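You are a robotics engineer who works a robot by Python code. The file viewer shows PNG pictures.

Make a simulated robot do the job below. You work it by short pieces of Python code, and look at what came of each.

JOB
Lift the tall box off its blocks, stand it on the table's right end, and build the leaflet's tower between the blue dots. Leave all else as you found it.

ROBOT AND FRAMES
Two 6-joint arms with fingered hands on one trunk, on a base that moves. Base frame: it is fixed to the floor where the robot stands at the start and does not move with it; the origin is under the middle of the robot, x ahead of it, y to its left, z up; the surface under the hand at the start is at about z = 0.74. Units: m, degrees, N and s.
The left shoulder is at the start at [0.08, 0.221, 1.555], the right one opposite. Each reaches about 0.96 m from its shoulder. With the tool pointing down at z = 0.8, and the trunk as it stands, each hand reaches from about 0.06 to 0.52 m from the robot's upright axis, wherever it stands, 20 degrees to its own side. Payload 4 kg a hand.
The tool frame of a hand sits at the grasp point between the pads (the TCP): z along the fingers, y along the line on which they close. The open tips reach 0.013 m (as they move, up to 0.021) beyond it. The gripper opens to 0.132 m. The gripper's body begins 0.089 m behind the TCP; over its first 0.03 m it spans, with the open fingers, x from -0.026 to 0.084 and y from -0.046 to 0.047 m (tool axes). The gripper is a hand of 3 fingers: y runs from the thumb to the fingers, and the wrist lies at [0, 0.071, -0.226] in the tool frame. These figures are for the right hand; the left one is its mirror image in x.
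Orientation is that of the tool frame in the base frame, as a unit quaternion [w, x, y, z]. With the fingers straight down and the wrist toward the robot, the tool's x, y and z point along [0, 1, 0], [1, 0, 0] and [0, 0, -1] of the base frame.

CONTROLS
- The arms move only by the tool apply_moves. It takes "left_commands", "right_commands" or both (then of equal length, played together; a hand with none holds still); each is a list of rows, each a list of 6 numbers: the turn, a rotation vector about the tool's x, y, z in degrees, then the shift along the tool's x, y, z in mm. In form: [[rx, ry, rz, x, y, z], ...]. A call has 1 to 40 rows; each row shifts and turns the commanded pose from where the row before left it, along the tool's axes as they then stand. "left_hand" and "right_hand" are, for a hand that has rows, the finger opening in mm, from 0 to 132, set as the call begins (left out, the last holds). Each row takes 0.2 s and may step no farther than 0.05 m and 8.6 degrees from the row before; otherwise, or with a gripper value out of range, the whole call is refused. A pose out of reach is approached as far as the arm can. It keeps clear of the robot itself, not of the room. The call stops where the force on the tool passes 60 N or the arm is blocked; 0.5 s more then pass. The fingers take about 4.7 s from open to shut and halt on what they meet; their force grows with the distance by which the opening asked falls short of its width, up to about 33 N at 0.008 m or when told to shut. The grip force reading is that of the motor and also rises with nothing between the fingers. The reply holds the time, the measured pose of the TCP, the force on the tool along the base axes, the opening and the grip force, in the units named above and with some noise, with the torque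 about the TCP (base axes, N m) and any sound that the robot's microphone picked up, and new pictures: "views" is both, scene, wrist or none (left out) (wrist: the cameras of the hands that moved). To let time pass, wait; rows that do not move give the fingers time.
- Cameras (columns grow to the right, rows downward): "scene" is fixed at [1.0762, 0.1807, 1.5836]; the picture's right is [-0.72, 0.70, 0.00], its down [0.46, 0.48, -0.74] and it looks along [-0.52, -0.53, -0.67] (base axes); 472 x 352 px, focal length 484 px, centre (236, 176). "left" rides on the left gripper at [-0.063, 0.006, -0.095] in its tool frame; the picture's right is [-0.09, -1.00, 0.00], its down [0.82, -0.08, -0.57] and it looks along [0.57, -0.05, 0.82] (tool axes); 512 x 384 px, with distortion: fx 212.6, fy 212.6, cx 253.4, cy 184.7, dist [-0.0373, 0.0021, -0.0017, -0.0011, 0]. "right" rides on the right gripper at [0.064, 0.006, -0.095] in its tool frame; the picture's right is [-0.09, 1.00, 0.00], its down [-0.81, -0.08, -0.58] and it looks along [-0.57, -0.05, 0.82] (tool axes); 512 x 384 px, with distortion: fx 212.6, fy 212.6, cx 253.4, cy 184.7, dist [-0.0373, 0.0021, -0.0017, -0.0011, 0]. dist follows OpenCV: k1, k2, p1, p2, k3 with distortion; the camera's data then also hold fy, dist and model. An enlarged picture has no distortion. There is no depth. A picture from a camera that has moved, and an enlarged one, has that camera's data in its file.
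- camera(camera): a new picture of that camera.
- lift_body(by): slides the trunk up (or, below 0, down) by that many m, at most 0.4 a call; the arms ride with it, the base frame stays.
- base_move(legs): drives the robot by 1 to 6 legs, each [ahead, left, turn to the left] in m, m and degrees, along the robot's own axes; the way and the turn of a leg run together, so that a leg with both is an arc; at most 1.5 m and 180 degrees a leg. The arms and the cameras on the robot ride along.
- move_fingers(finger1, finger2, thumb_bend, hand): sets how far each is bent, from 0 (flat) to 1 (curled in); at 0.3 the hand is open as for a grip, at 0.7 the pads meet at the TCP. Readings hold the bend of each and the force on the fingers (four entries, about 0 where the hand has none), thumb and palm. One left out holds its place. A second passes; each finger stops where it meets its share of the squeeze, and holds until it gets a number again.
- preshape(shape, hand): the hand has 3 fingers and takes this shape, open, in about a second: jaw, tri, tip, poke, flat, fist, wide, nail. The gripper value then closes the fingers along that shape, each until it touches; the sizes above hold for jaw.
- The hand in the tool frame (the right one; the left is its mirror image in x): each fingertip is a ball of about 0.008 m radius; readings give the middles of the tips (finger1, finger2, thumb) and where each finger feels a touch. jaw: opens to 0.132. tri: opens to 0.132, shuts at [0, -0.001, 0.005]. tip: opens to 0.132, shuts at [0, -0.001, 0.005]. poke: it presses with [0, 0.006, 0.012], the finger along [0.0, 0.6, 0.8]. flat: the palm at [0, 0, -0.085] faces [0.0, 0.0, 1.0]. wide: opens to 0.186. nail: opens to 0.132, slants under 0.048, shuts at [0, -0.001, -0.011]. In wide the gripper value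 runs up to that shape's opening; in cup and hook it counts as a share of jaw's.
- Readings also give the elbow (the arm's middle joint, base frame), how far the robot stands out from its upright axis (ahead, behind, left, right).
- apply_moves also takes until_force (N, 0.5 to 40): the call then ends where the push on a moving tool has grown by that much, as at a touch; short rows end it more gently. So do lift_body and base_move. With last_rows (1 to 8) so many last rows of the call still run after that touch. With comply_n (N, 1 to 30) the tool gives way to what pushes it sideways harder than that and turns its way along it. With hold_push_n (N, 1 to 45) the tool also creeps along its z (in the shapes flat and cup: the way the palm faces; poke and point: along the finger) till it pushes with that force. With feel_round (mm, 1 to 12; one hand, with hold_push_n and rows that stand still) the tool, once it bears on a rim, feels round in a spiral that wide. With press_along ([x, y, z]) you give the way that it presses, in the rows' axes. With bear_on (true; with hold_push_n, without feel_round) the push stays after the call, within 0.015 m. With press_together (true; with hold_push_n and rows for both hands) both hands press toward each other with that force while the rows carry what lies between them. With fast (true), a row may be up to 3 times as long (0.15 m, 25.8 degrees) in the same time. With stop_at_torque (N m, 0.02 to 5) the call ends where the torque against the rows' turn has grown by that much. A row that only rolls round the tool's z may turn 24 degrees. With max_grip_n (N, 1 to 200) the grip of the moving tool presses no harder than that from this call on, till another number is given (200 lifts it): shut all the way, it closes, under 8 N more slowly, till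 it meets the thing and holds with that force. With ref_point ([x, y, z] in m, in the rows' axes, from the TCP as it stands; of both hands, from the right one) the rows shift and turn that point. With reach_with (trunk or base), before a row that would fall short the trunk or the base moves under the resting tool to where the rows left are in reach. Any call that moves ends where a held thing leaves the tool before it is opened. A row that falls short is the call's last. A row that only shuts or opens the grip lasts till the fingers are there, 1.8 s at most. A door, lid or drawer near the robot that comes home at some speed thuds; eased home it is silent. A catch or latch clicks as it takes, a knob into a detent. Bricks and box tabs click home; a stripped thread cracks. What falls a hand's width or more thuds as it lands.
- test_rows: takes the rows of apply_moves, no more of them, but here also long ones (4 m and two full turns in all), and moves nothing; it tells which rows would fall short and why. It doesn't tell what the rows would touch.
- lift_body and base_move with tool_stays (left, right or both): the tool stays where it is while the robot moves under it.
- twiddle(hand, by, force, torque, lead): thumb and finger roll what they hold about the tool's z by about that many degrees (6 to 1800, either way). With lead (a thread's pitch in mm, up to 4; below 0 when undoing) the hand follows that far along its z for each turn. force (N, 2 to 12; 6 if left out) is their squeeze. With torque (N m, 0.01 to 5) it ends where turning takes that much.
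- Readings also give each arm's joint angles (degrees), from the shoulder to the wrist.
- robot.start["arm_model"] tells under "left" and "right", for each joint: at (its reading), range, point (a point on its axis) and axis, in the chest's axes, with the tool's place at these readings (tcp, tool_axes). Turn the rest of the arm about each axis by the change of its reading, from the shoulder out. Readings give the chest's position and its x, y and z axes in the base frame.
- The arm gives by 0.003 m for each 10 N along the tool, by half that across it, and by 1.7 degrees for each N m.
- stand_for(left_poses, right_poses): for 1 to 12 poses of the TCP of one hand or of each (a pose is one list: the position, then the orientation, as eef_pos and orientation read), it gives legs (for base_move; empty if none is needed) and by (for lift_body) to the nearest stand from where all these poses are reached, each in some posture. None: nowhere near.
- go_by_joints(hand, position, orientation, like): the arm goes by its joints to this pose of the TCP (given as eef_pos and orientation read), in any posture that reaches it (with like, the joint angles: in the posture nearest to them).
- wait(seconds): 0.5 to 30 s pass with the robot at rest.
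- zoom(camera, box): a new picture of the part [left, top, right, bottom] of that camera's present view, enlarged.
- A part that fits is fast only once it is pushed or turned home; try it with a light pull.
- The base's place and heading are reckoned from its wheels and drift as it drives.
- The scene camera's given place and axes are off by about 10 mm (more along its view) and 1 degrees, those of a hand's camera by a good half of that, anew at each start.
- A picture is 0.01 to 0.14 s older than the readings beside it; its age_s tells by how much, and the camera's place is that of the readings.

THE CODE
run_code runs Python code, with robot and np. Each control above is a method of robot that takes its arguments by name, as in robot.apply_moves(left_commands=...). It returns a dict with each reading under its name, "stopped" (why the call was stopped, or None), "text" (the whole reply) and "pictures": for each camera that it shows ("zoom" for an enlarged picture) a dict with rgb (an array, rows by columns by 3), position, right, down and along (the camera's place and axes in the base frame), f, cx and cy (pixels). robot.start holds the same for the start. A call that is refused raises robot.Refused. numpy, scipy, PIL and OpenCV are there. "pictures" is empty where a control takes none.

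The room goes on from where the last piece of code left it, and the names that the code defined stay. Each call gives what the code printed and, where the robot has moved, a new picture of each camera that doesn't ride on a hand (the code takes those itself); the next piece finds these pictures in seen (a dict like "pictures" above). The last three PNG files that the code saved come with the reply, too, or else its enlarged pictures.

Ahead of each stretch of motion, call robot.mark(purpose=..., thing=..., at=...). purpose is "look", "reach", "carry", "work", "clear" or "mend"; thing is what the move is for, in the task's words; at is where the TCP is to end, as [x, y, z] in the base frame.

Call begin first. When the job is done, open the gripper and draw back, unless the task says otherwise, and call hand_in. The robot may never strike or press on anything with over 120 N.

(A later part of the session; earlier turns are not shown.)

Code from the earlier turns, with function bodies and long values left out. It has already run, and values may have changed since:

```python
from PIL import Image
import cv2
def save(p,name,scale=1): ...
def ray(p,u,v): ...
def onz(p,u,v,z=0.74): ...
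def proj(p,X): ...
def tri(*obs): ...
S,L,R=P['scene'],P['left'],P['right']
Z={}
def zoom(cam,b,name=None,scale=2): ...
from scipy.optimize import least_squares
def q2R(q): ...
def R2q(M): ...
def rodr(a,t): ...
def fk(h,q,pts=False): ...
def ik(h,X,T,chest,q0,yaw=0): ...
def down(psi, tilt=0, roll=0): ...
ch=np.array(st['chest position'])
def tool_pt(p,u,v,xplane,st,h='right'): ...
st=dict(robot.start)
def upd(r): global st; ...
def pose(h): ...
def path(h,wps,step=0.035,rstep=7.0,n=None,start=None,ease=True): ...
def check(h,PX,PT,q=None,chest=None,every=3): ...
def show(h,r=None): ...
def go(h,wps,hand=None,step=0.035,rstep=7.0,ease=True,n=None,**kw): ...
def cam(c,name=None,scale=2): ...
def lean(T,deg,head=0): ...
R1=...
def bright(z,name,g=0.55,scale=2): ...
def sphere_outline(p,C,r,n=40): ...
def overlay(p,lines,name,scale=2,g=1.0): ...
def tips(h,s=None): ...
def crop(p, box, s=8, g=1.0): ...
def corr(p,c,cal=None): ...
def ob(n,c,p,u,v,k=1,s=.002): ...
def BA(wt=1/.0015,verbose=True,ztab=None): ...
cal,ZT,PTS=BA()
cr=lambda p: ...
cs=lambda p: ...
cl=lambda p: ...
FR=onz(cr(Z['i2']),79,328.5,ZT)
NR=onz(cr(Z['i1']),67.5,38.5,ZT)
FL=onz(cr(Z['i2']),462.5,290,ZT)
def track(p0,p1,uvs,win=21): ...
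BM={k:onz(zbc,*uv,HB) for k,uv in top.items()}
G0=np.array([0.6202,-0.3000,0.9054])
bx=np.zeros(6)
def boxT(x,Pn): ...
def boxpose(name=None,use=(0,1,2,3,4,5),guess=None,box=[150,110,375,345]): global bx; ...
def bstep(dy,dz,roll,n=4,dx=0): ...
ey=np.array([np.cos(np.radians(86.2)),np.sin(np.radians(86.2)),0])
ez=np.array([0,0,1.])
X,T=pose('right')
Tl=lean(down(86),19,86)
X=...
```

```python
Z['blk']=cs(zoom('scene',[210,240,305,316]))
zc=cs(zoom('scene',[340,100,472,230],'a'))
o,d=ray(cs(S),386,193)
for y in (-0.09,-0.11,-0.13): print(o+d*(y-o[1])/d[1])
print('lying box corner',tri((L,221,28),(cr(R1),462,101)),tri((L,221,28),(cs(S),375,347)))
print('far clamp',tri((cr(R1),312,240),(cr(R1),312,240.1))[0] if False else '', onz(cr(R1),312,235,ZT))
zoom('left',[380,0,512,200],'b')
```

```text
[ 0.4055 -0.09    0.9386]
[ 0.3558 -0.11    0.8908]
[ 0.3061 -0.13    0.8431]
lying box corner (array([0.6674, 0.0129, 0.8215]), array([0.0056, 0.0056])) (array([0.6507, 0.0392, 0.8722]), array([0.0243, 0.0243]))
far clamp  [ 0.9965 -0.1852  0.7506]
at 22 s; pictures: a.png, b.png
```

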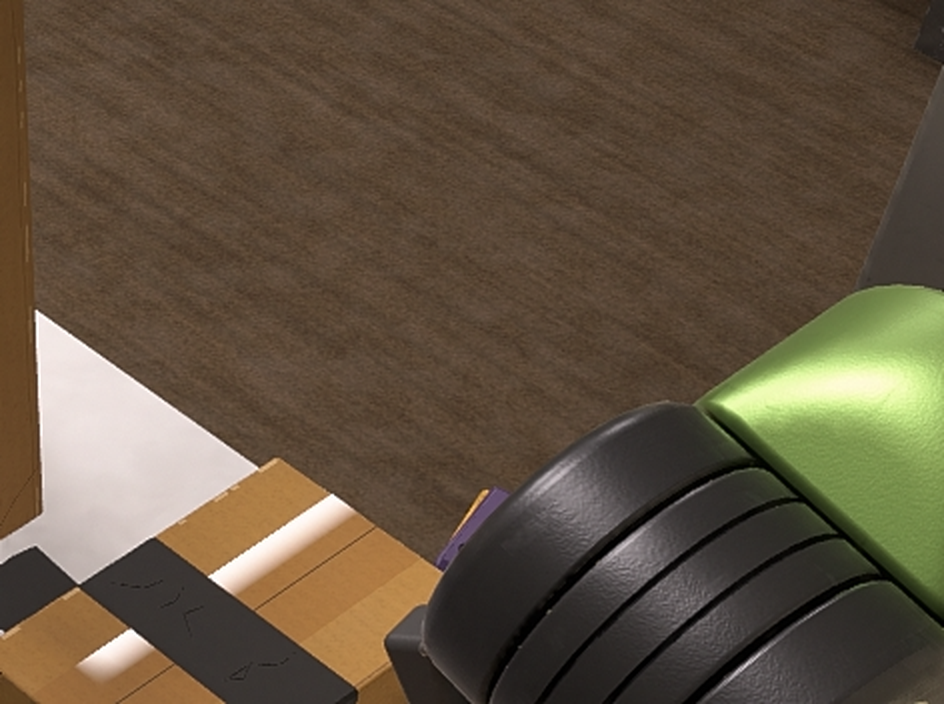

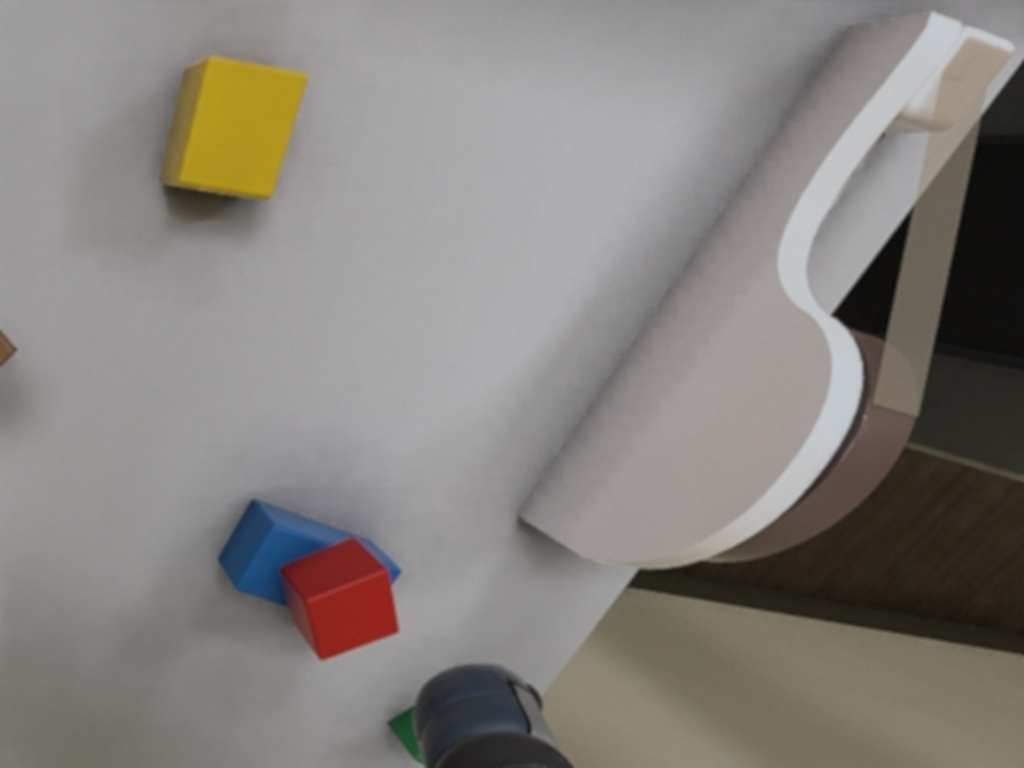

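```python
robot.mark(purpose='carry',thing='tall box',at=[0.58,-1.11,0.91])
r=upd(robot.base_move(legs=[[-0.02,-0.68,0]]));show('right');show('left');print(st['robot x, y, heading'],st['chest position'])
R10=cr(cam('right','a'));L10=cam('left','b');zoom('scene',[0,0,200,150],'c')
```

```text
right t 26.2 pos [ 0.5917 -1.0749  1.0692] psi 85.6 z [ 0.025  0.331 -0.943] F [-0.4, -0.4, -1.3] M [-0.11, 0.01, 0.01] open 0.0025 grip 33.2 ff [17.5, 17.4, 0.0, 0.0, 35.0, 0.1] q [18.1, 29.8, 0.0, 76.5, -20.5, -100.3, -108.9] stopped None
left t 26.2 pos [ 0.6043 -0.6027  0.986 ] psi -0.4 z [-0.001  0.001 -1.   ] F [-0.1, -0.2, 0.1] M [0.02, 0.02, 0.0] open 0.1319 grip 0.1 ff [0.0, 0.0, 0.0, 0.0, 0.1, 0.0] q [-12.7, 47.9, 0.0, 28.4, 8.9, -115.3, 13.7] stopped None
[-0.0266, -0.679, -0.2] [-0.0165, -0.6847, 1.5552]
at 26 s; pictures: scene, a.png, b.png, c.png
```

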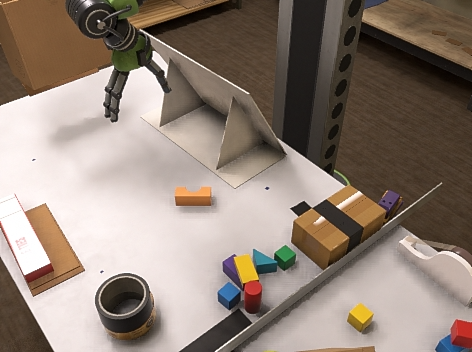

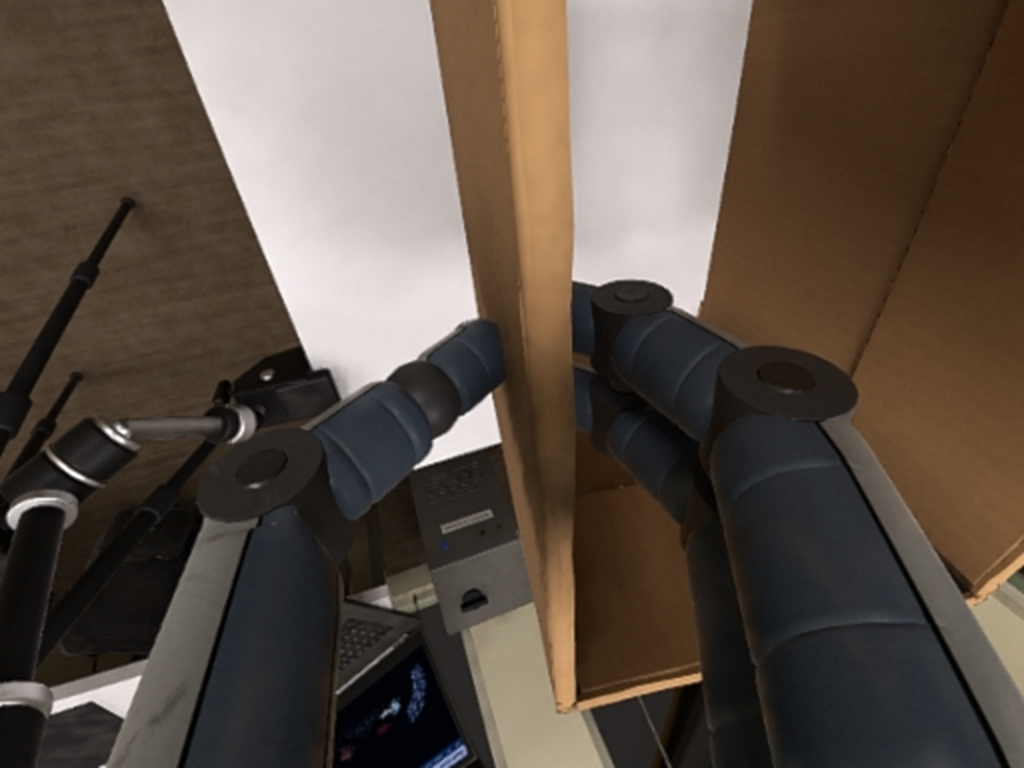

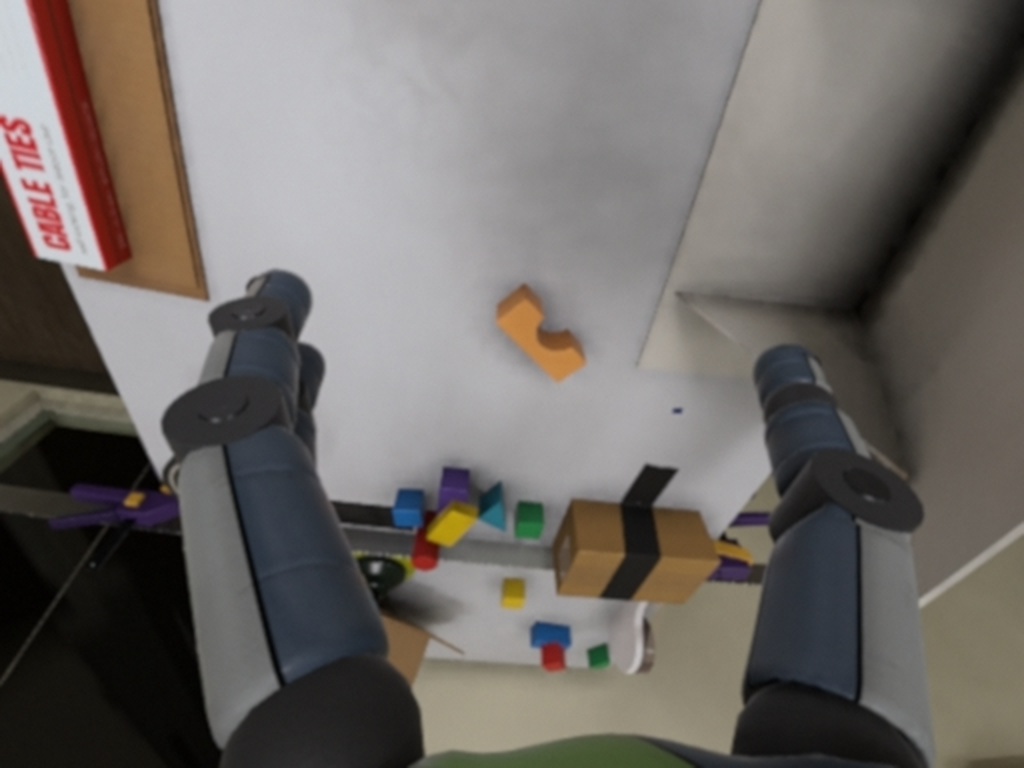

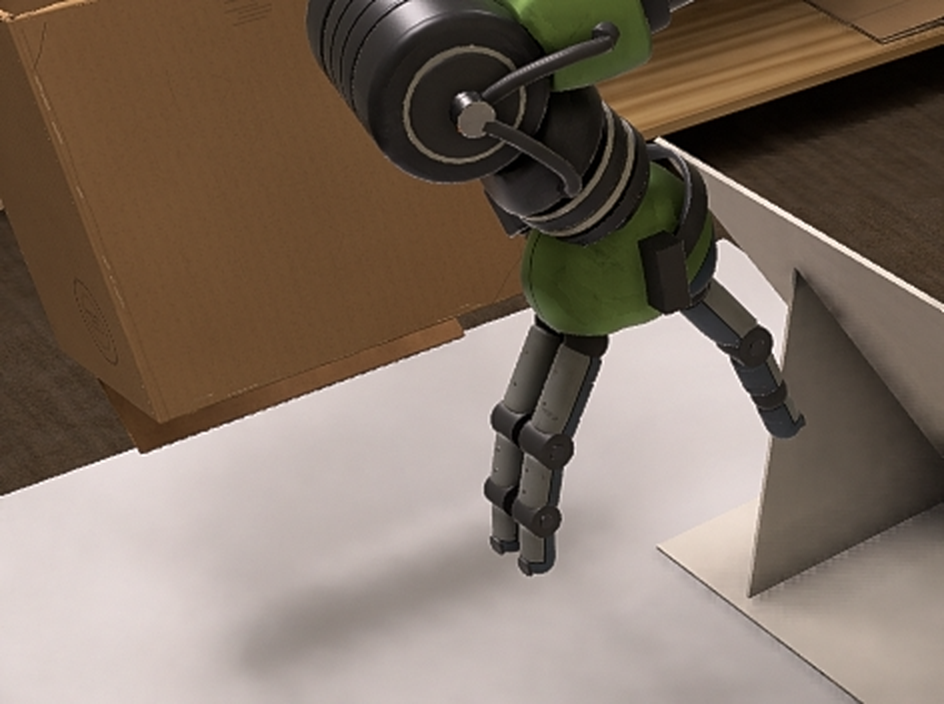

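```python
print('edge',onz(R10,82.5,0,ZT),onz(R10,150,172,ZT))
print('magic elbow',tri((cr(R),318,378),(R10,60,217)),'collar',tri((cr(R),331,359),(R10,120,212)))
o,d=ray(R10,10,350);print([o+d*t for t in (.2,.3,.4,.5)])
o,d=ray(cs(S),441,184);print('rail tip',[o+d*(z-o[2])/d[2] for z in (.775,.79)])
zs=cs(zoom('scene',[0,0,200,150]))
BM['bFL']=BM['FL'].copy();BM['bFL'][2]=ZT
def boxfit(p,obs,k=2):
    global bx
    X,T=pose('right');g=X+T@[0,0.001,0.004];x=bx.copy();x[:3]=g-G0
    so=least_squares(lambda x:np.r_[np.ravel([proj(p,boxT(x,BM[n]))-np.array(u)/k for n,u in obs.items()])/.6,(x[:3]-(g-G0))/.005],x,x_scale=.01);bx=so.x
    print('grip off',(bx[:3]-(g-G0))*1000,'rot',np.degrees(bx[3:]).round(1),'res',(so.fun[:-3]*.6).round(1),'hinge',boxT(bx,(FR+NR)/2),'left bottom',boxT(bx,FL-[.11,0,0]))
boxfit(zs,{'FL':(15,20),'bFL':(161,422),'logo':(95,321)})
o,d=ray(zs,70,227);xx=boxT(bx,[0.728,-0.26,0.7])[0];print('flap tip',o+d*(xx-o[0])/d[0])
print([proj(zs,c)*2 for c in tips('left')])
print([ (n,proj(L10,PTS[n])*2) for n in ('a1','a2','a5','a6')])
Z['Lblk']=zoom('left',[185,215,290,295],'a');Z['Larch']=zoom('left',[235,130,355,220],'b');stL=dict(st)
```

```text
edge [ 0.4559 -1.1762  0.7506] [ 0.7162 -1.2022  0.7506]
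magic elbow (array([ 0.7017, -1.3285,  0.8368]), array([0.0004, 0.0004])) collar (array([ 0.751 , -1.2704,  0.7983]), array([0., 0.]))
[array([ 0.6455, -1.2342,  1.07  ]), array([ 0.7036, -1.3035,  1.0272]), array([ 0.7616, -1.3729,  0.9845]), array([ 0.8196, -1.4422,  0.9417])]
rail tip [array([ 0.1107, -0.0832,  0.775 ]), array([ 0.1286, -0.0783,  0.79  ])]
grip off [ 5.4692 13.9195  1.4976] rot [ 8.3 -0.5  1.5] res [ 0.3  0.6 -0.8 -2.6  0.4  1.8] hinge [ 0.6006 -1.0345  0.9144] left bottom [ 0.6034 -0.887   0.936 ]
flap tip [ 0.7055 -0.9673  0.8714]
[array([496.6246, 539.4411]), array([526.7924, 563.4175]), array([777.0718, 425.7456])]
[('a1', array([547.7036, 398.4699])), ('a2', array([577.0795, 379.3605])), ('a5', array([514.9802, 313.9717])), ('a6', array([484.8843, 336.8817]))]
at 26 s; pictures: a.png, b.png
```

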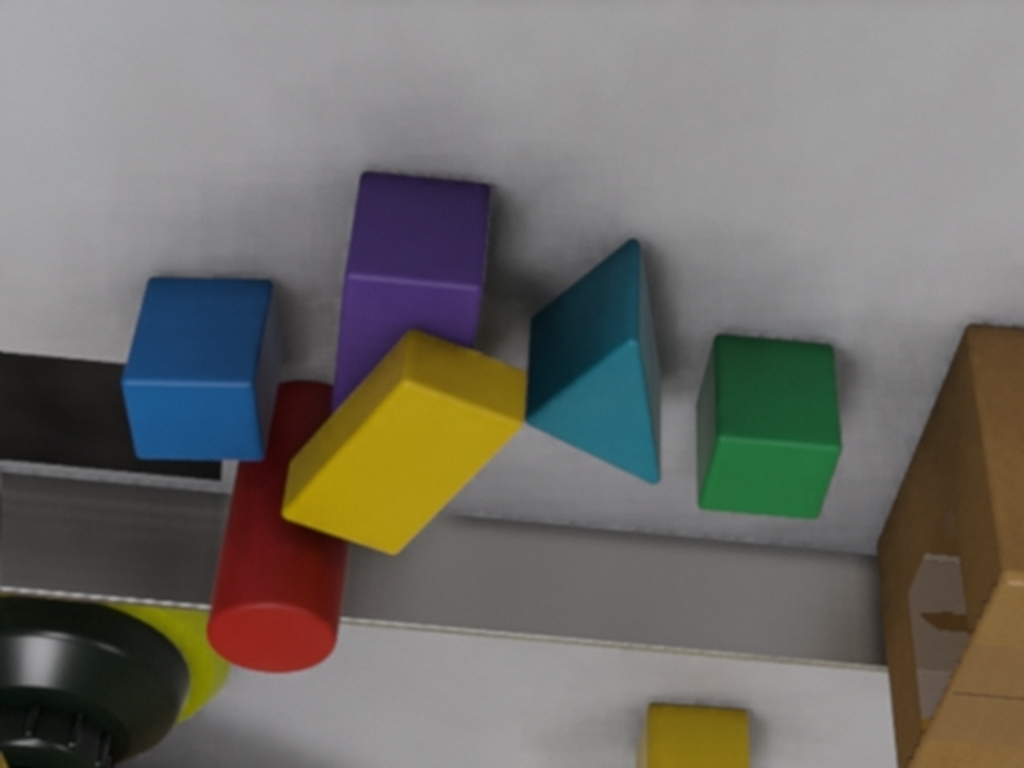

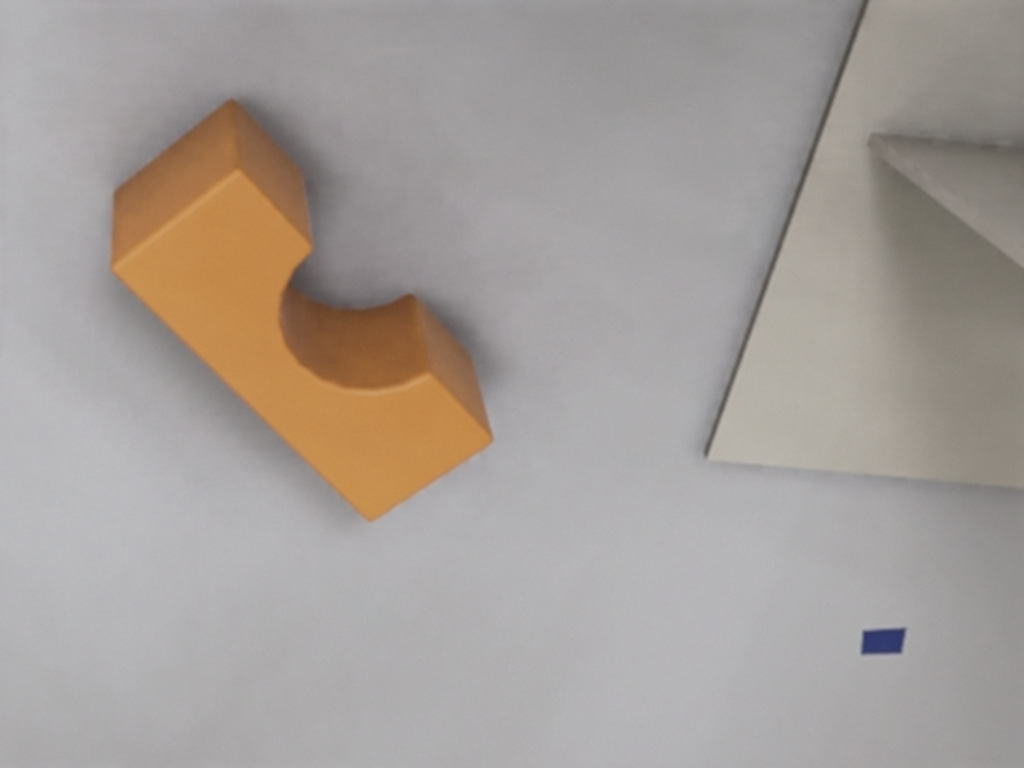

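```python
robot.mark(purpose='carry',thing='tall box',at=[0.53,-1.135,0.91])
wps=[([0.535,-1.118,0.965],lean(down(85),10,85))]
rows,PX,PT=path('right',wps,.015);check('right',PX,PT,every=6)
go('right',wps,step=.015)
R11=cr(cam('right','a'));zs=cs(zoom('scene',[0,0,200,150],'b'))
```

```text
0 [ 0.592 -1.075  1.069] [  18.   30.    0.   75.  -20. -100. -109.] 0.0 elb [ 0.27 -0.97  1.25] wr [ 0.59 -1.08  1.31]
6 [ 0.56  -1.099  1.011] [  20.   25.    0.   75.  -25.  -92. -108.] 0.0 elb [ 0.24 -0.97  1.23] wr [ 0.56 -1.08  1.25]
11 [ 0.535 -1.118  0.965] [  21.   21.    0.   73.  -29.  -85. -106.] 0.0 elb [ 0.22 -0.96  1.22] wr [ 0.54 -1.09  1.2 ]
right t 28.9 pos [ 0.5349 -1.1159  0.9668] psi 85.1 z [ 0.011  0.173 -0.985] F [-0.4, -0.5, -0.6] M [-0.09, 0.01, 0.02] open 0.0025 grip 33.4 ff [17.1, 17.2, 0.0, 0.1, 34.4, 0.1] q [20.6, 20.5, 0.0, 73.6, -28.9, -85.5, -106.0] stopped None
at 29 s; pictures: scene, a.png, b.png
```

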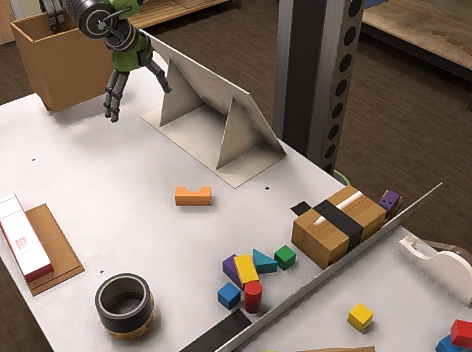

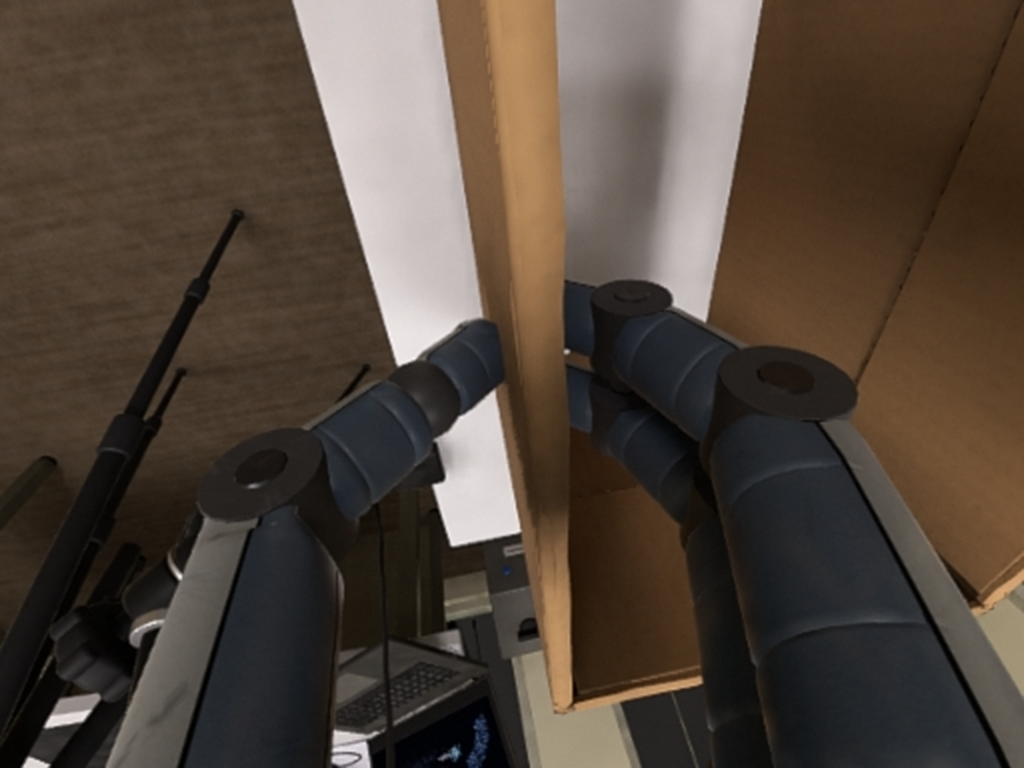

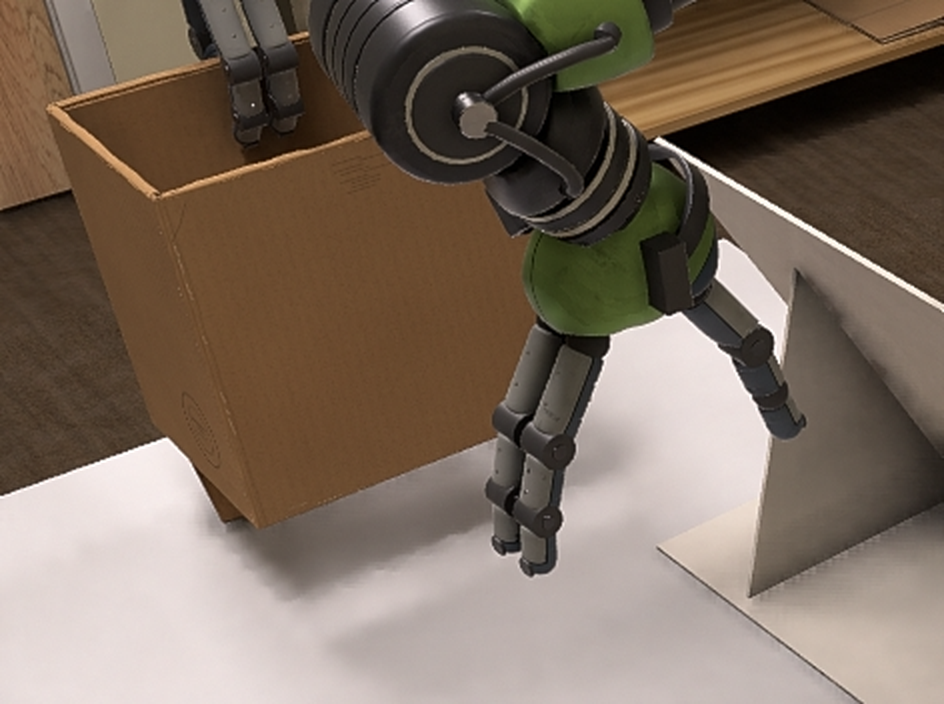

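```python
boxfit(zs,{'FL':(158,199),'bFL':(258,528),'logo':(201,430),'FR':(50,105),'bFR':(157,428)})
o,d=ray(zs,112,261);xx=boxT(bx,[0.728,-0.26,0.7])[0];print('flap tip',o+d*(xx-o[0])/d[0])
print('edge',onz(R11,146,0,ZT),onz(R11,198,180,ZT))
if abs(np.degrees(bx[3]))<3:
    T=lean(down(85),8,85)
    go('right',[([0.533,-1.135,0.916],T)],step=.008)
    go('right',[([0.533,-1.135,0.902],T)],step=.002,ease=False,until_force=3)
    R12=cr(cam('right','a'));zs=cs(zoom('scene',[0,0,200,150],'b'))
```

```text
grip off [-0.155  14.5286 -4.8765] rot [ 2.9 -0.4 -1.2] res [-0.7 -0.9 -0.3 -1.4  1.5  2.4  0.6  1.5 -1.4 -1.9] hinge [ 0.5382 -1.0903  0.8037] left bottom [ 0.5482 -0.9417  0.8112]
flap tip [ 0.6449 -1.0431  0.7583]
edge [ 0.4231 -1.1749  0.7506] [ 0.653  -1.1946  0.7506]
right t 31.1 pos [ 0.533  -1.136   0.9148] psi 85.0 z [ 0.018  0.133 -0.991] F [1.1, -0.6, 0.0] M [-0.1, 0.01, -0.01] open 0.0025 grip 32.7 ff [17.2, 16.9, 0.1, 0.1, 34.1, 0.0] q [21.7, 21.9, 0.0, 62.5, -31.7, -75.9, -101.3] stopped None
right t 32.9 pos [ 0.5334 -1.1352  0.9084] psi 84.8 z [ 0.008  0.137 -0.99 ] F [0.0, -0.5, -2.0] M [-0.05, 0.0, -0.03] open 0.0025 grip 32.7 ff [17.3, 17.2, 0.0, 0.0, 34.3, 0.0] q [21.7, 22.7, 0.0, 60.3, -31.8, -75.2, -100.7] stopped stopped in row 6 (right hand): the force on the tool changed by as much as was asked; the commanded pose now lies on the row's line, as far along as the tool got
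at 33 s; pictures: scene, a.png, b.png
```

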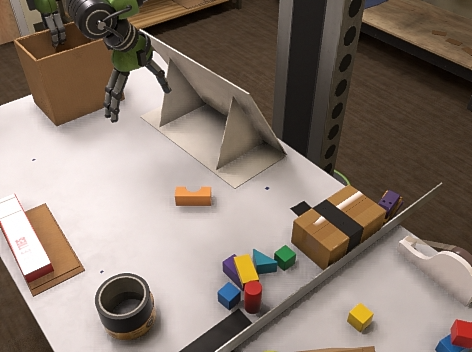

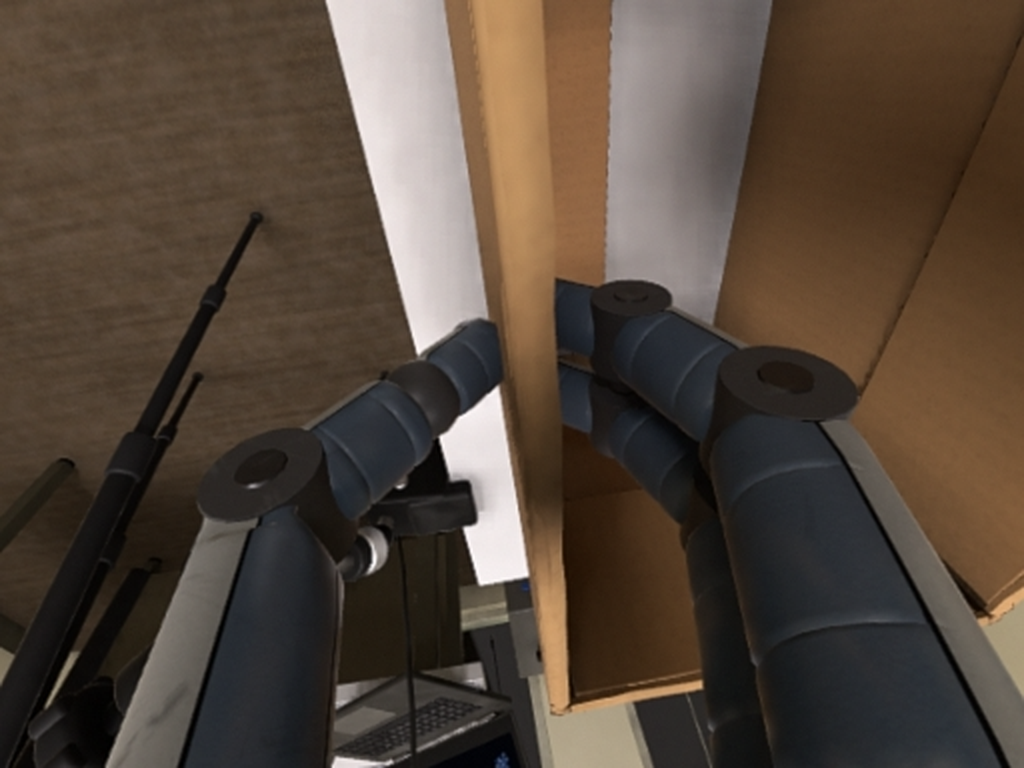

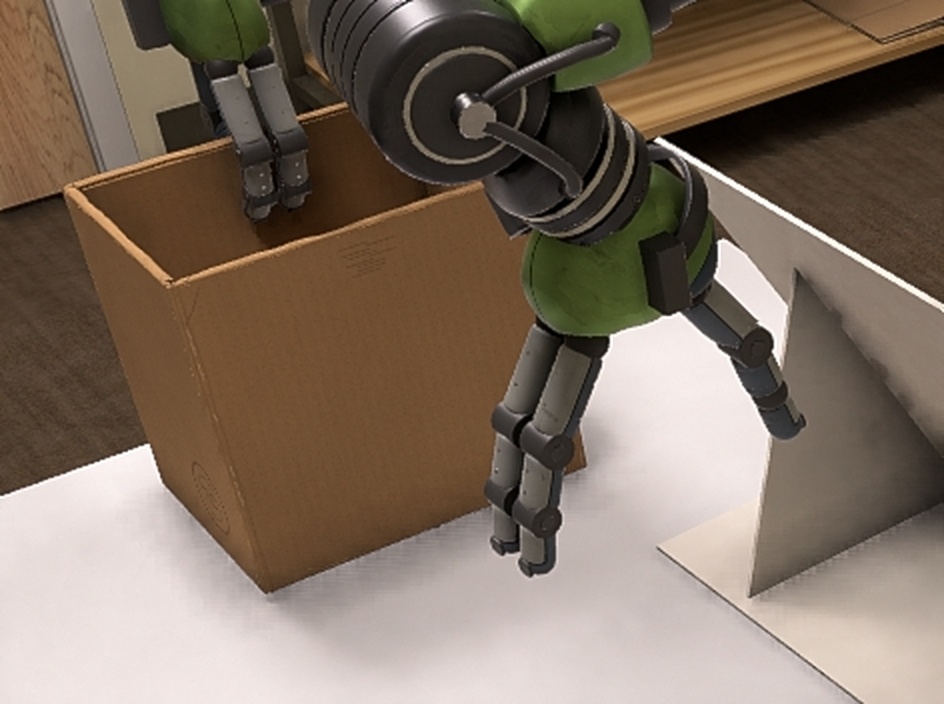

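```python
LC=np.array([[0.275,-0.45,0.75],[0.265,-0.86,0.75],[0.405,-0.86,1.0],[0.415,-0.45,1.0]])
def vcam(h,X,T):
    s=1 if h=='right' else -1
    return dict(position=X+T@[s*.064,.006,-.095],right=T@[-.093,s*.9957,0],down=T@[-s*.815,-.077,-.574],along=T@[-s*.572,-.052,.8186],f=212.6,cx=253.4,cy=184.7)
chn=np.array(st['chest position'])
for X,psi,ln_,hd in (([.27,-.93,1.05],130,0,0),([.25,-.9,1.04],130,0,0),([.25,-.88,1.05],125,10,35),([.27,-.85,1.08],120,15,30),([.27,-.8,1.08],110,15,20)):
    T=lean(down(psi),ln_,hd);X=np.array(X)
    q,e=ik('right',X,T,chn,[10,0,0,110,-25,-90,-140]);J=fk('right',q,True)[2]
    print(X,psi,q.round(0),round(e,1),(J[3]+chn).round(2),[proj(vcam('right',X,T),c).round(0) for c in LC])
```

```text
[ 0.27 -0.93  1.05] 130 [  -9.  -33.    0.  139.  -33.  -84. -124.] 0.0 [-0.11 -0.93  1.22] [array([414., 206.]), array([287., 104.]), array([237., 266.]), array([428., 347.])]
[ 0.25 -0.9   1.04] 130 [ -21.  -35.    0.  138.  -37.  -88. -113.] 0.0 [-0.11 -0.97  1.23] [array([401., 209.]), array([267., 105.]), array([203., 274.]), array([411., 353.])]
[ 0.25 -0.88  1.05] 125 [-25. -40.   0. 141. -38. -85. -98.] 0.0 [-0.13 -0.99  1.24] [array([406., 162.]), array([257.,  62.]), array([202., 240.]), array([406., 295.])]
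[ 0.27 -0.85  1.08] 120 [-34. -35.   0. 144. -41. -95. -90.] 0.0 [-0.1  -1.    1.23] [array([415., 116.]), array([243.,  12.]), array([197., 197.]), array([413., 250.])]
[ 0.27 -0.8   1.08] 110 [ -48.  -26.    0.  139.  -46. -114.  -75.] 0.0 [-0.03 -1.    1.2 ] [array([426.,  80.]), array([209.,   2.]), array([174., 195.]), array([437., 233.])]
at 33 s; pictures: none, as the robot has not moved
```

```python
X,T=pose('right')
wps=[(X+[0,0,.10],T),([.42,-1.04,1.08],lean(down(105),10,50)),([.29,-.87,1.09],lean(down(130),15,40))]
rows,PX,PT=path('right',wps);check('right',PX,PT)
rows=[[0]*6]*4+rows
t=robot.test_rows(right_commands=rows)['text'];print(t)
if 'would fall short' not in t:
    robot.mark(purpose='clear',thing='tall box',at=(X+[0,0,.10]).tolist())
    k=4+int(np.argmax(PX[:,2]>1.0))
    upd(robot.apply_moves(right_commands=rows,right_hand=132));show('right')
    R13=cr(cam('right','a'));zoom('right',[150,0,420,260],'b')
```

```text
0 [ 0.533 -1.135  0.908] [  22.   23.    0.   59.  -32.  -75. -101.] 0.0 elb [ 0.23 -0.97  1.23] wr [ 0.54 -1.09  1.15]
3 [ 0.533 -1.135  0.985] [  22.   22.    0.   75.  -31.  -87. -108.] 0.0 elb [ 0.22 -0.97  1.22] wr [ 0.54 -1.09  1.22]
6 [ 0.499 -1.109  1.05 ] [  21.   13.    0.   98.  -28.  -93. -120.] 0.0 elb [ 0.17 -0.95  1.2 ] wr [ 0.48 -1.07  1.29]
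9 [ 0.414 -1.034  1.081] [  17.   -5.    0.  124.  -24.  -93. -127.] 0.0 elb [ 0.07 -0.9   1.18] wr [ 0.37 -1.    1.31]
12 [ 0.35  -0.959  1.088] [   7.  -20.    0.  138.  -23.  -87. -126.] 0.0 elb [-0.04 -0.89  1.19] wr [ 0.28 -0.93  1.32]
15 [ 0.297 -0.881  1.09 ] [ -15.  -34.    0.  145.  -30.  -83. -113.] 0.0 elb [-0.11 -0.95  1.22] wr [ 0.21 -0.86  1.31]
16 [ 0.29 -0.87  1.09] [ -19.  -35.    0.  146.  -32.  -83. -110.] 0.0 elb [-0.11 -0.96  1.23] wr [ 0.2  -0.85  1.31]
every row is in reach
right fingertips at the last pose, as now bent (base frame): [[0.276, -0.871, 1.082], [0.293, -0.856, 1.089], [0.295, -0.876, 1.086]]
right t 39.2 pos [ 0.2902 -0.8712  1.0897] psi 130.0 z [ 0.198  0.165 -0.966] F [0.4, 0.4, 0.3] M [-0.02, 0.0, 0.03] open 0.1305 grip 0.0 ff [0.0, 0.0, 0.0, 0.0, 0.0, 0.1] q [-19.7, -35.4, 0.0, 145.3, -32.6, -82.2, -108.7] stopped None
at 39 s; pictures: scene, a.png, b.png
```

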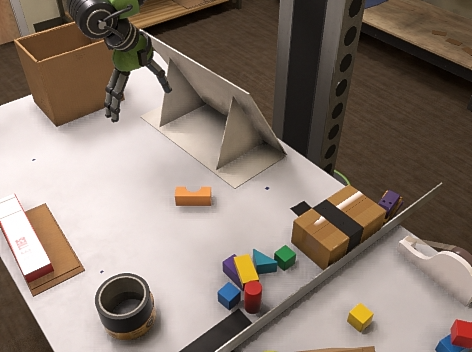

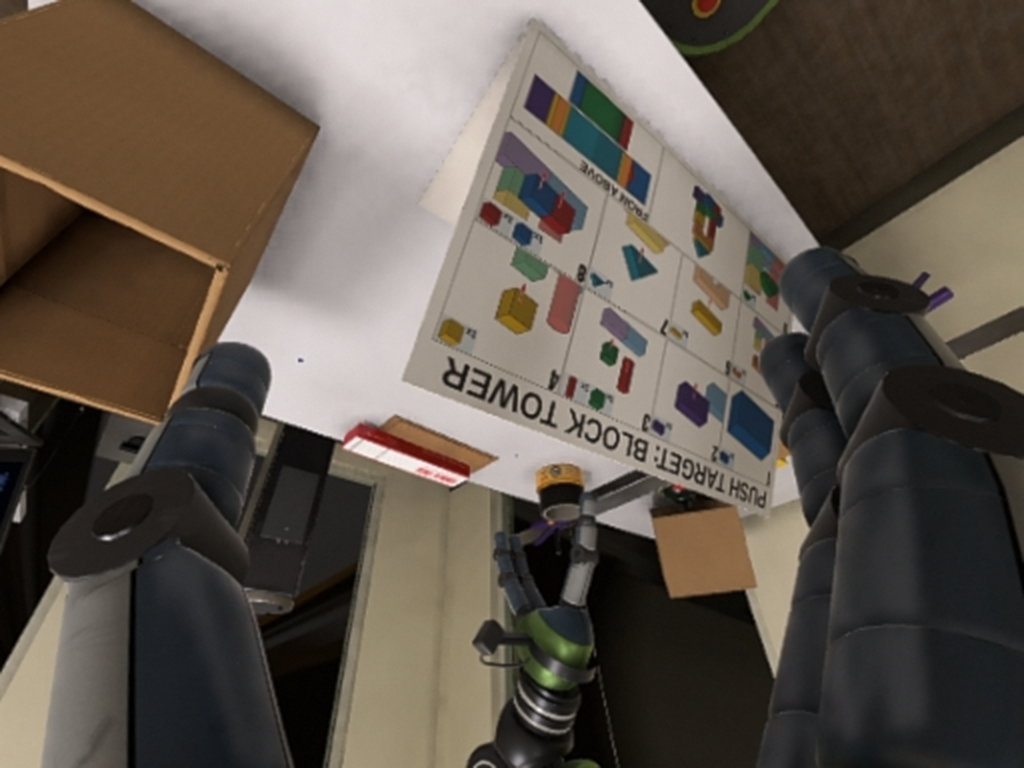

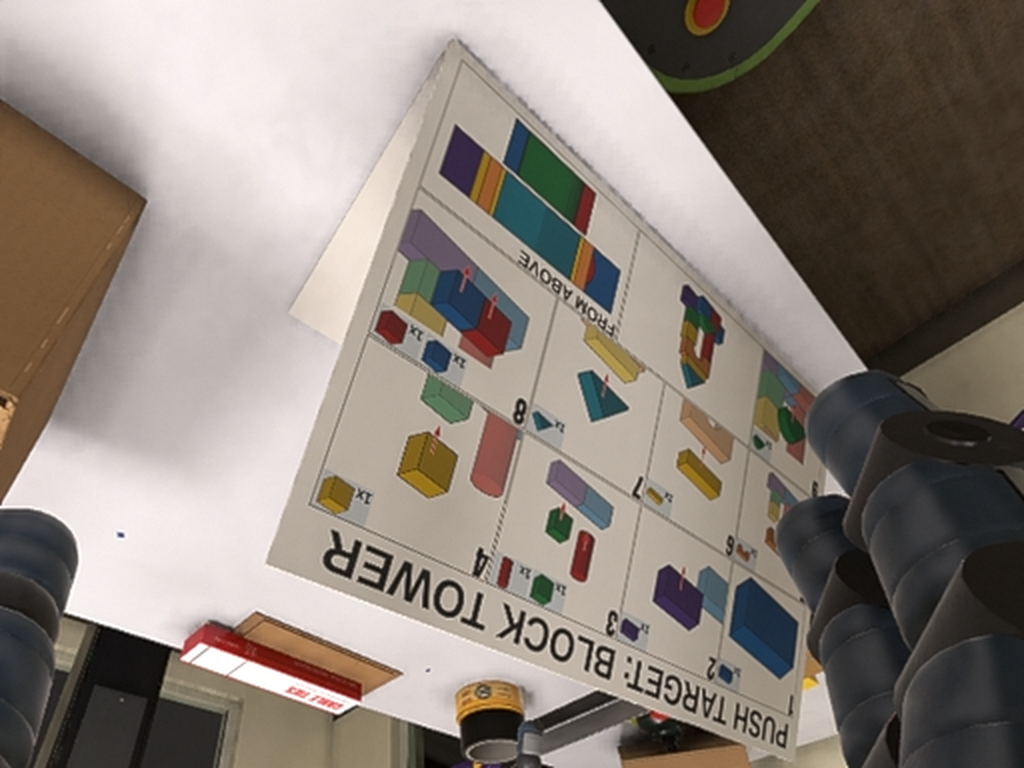

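```python
tiles=[]
for l in range(195,400,70):
    for t_ in range(0,260,52):
        tiles.append(cr(robot.zoom(camera='right',box=[l,t_,l+85,t_+64])['pictures']['zoom']))
zl=cr(zoom('right',[150,0,420,260]))
BRc=onz(zl,455/2,40/2,ZT+.002)
o,d=ray(zl,267/2,565/2)
def plane_from(t):
    TR=o+d*t;o2,d2=ray(zl,795/2,760/2);TL=o2+d2*(TR[2]-o2[2])/d2[2];return TR,TL
ts=np.linspace(.15,.45,600);er=[abs((lambda TR,TL:(TL-TR)@(TR-BRc)/np.linalg.norm(TL-TR))(*plane_from(t))) for t in ts]
TR,TL=plane_from(ts[np.argmin(er)]);print(BRc,TR,TL,np.linalg.norm(TL-TR),np.linalg.norm(TR-BRc))
def rect(u0,v0,u1,v1,W,tiles=tiles):
    a=TR-TL;b=BRc-TR;H=int(W*(v1-v0)*np.linalg.norm(b)/((u1-u0)*np.linalg.norm(a)))
    U,V=np.meshgrid(np.linspace(u0,u1,W),np.linspace(v0,v1,H));Xp=TL+U[...,None]*a+V[...,None]*b
    out=np.zeros((H,W,3),np.uint8);best=np.zeros((H,W))
    for p in tiles:
        D=Xp-p['position'];z=D@p['along'];u=p['cx']+p['f']*(D@p['right'])/z;v=p['cy']+p['f']*(D@p['down'])/z
        m=np.minimum(np.minimum(u,512-u),np.minimum(v,384-v))
        im=cv2.remap(np.asarray(p['rgb']),(u-.5).astype(np.float32),(v-.5).astype(np.float32),cv2.INTER_CUBIC)
        k=m>best;out[k]=im[k];best[k]=m[k]
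    return np.clip(out*1.45,0,255).astype(np.uint8)
Image.fromarray(rect(0,0,1,1,1500)).save('a.png')
Image.fromarray(rect(0,.38,.55,1,1200)).save('b.png')
Image.fromarray(rect(.48,.38,1,1,1200)).save('c.png')
```

```text
[ 0.2643 -0.8524  0.7526] [ 0.4215 -0.8554  1.0038] [ 0.4297 -0.4261  1.0038] 0.429343168699298 0.29628810963392843
at 39 s; pictures: a.png, b.png, c.png
```

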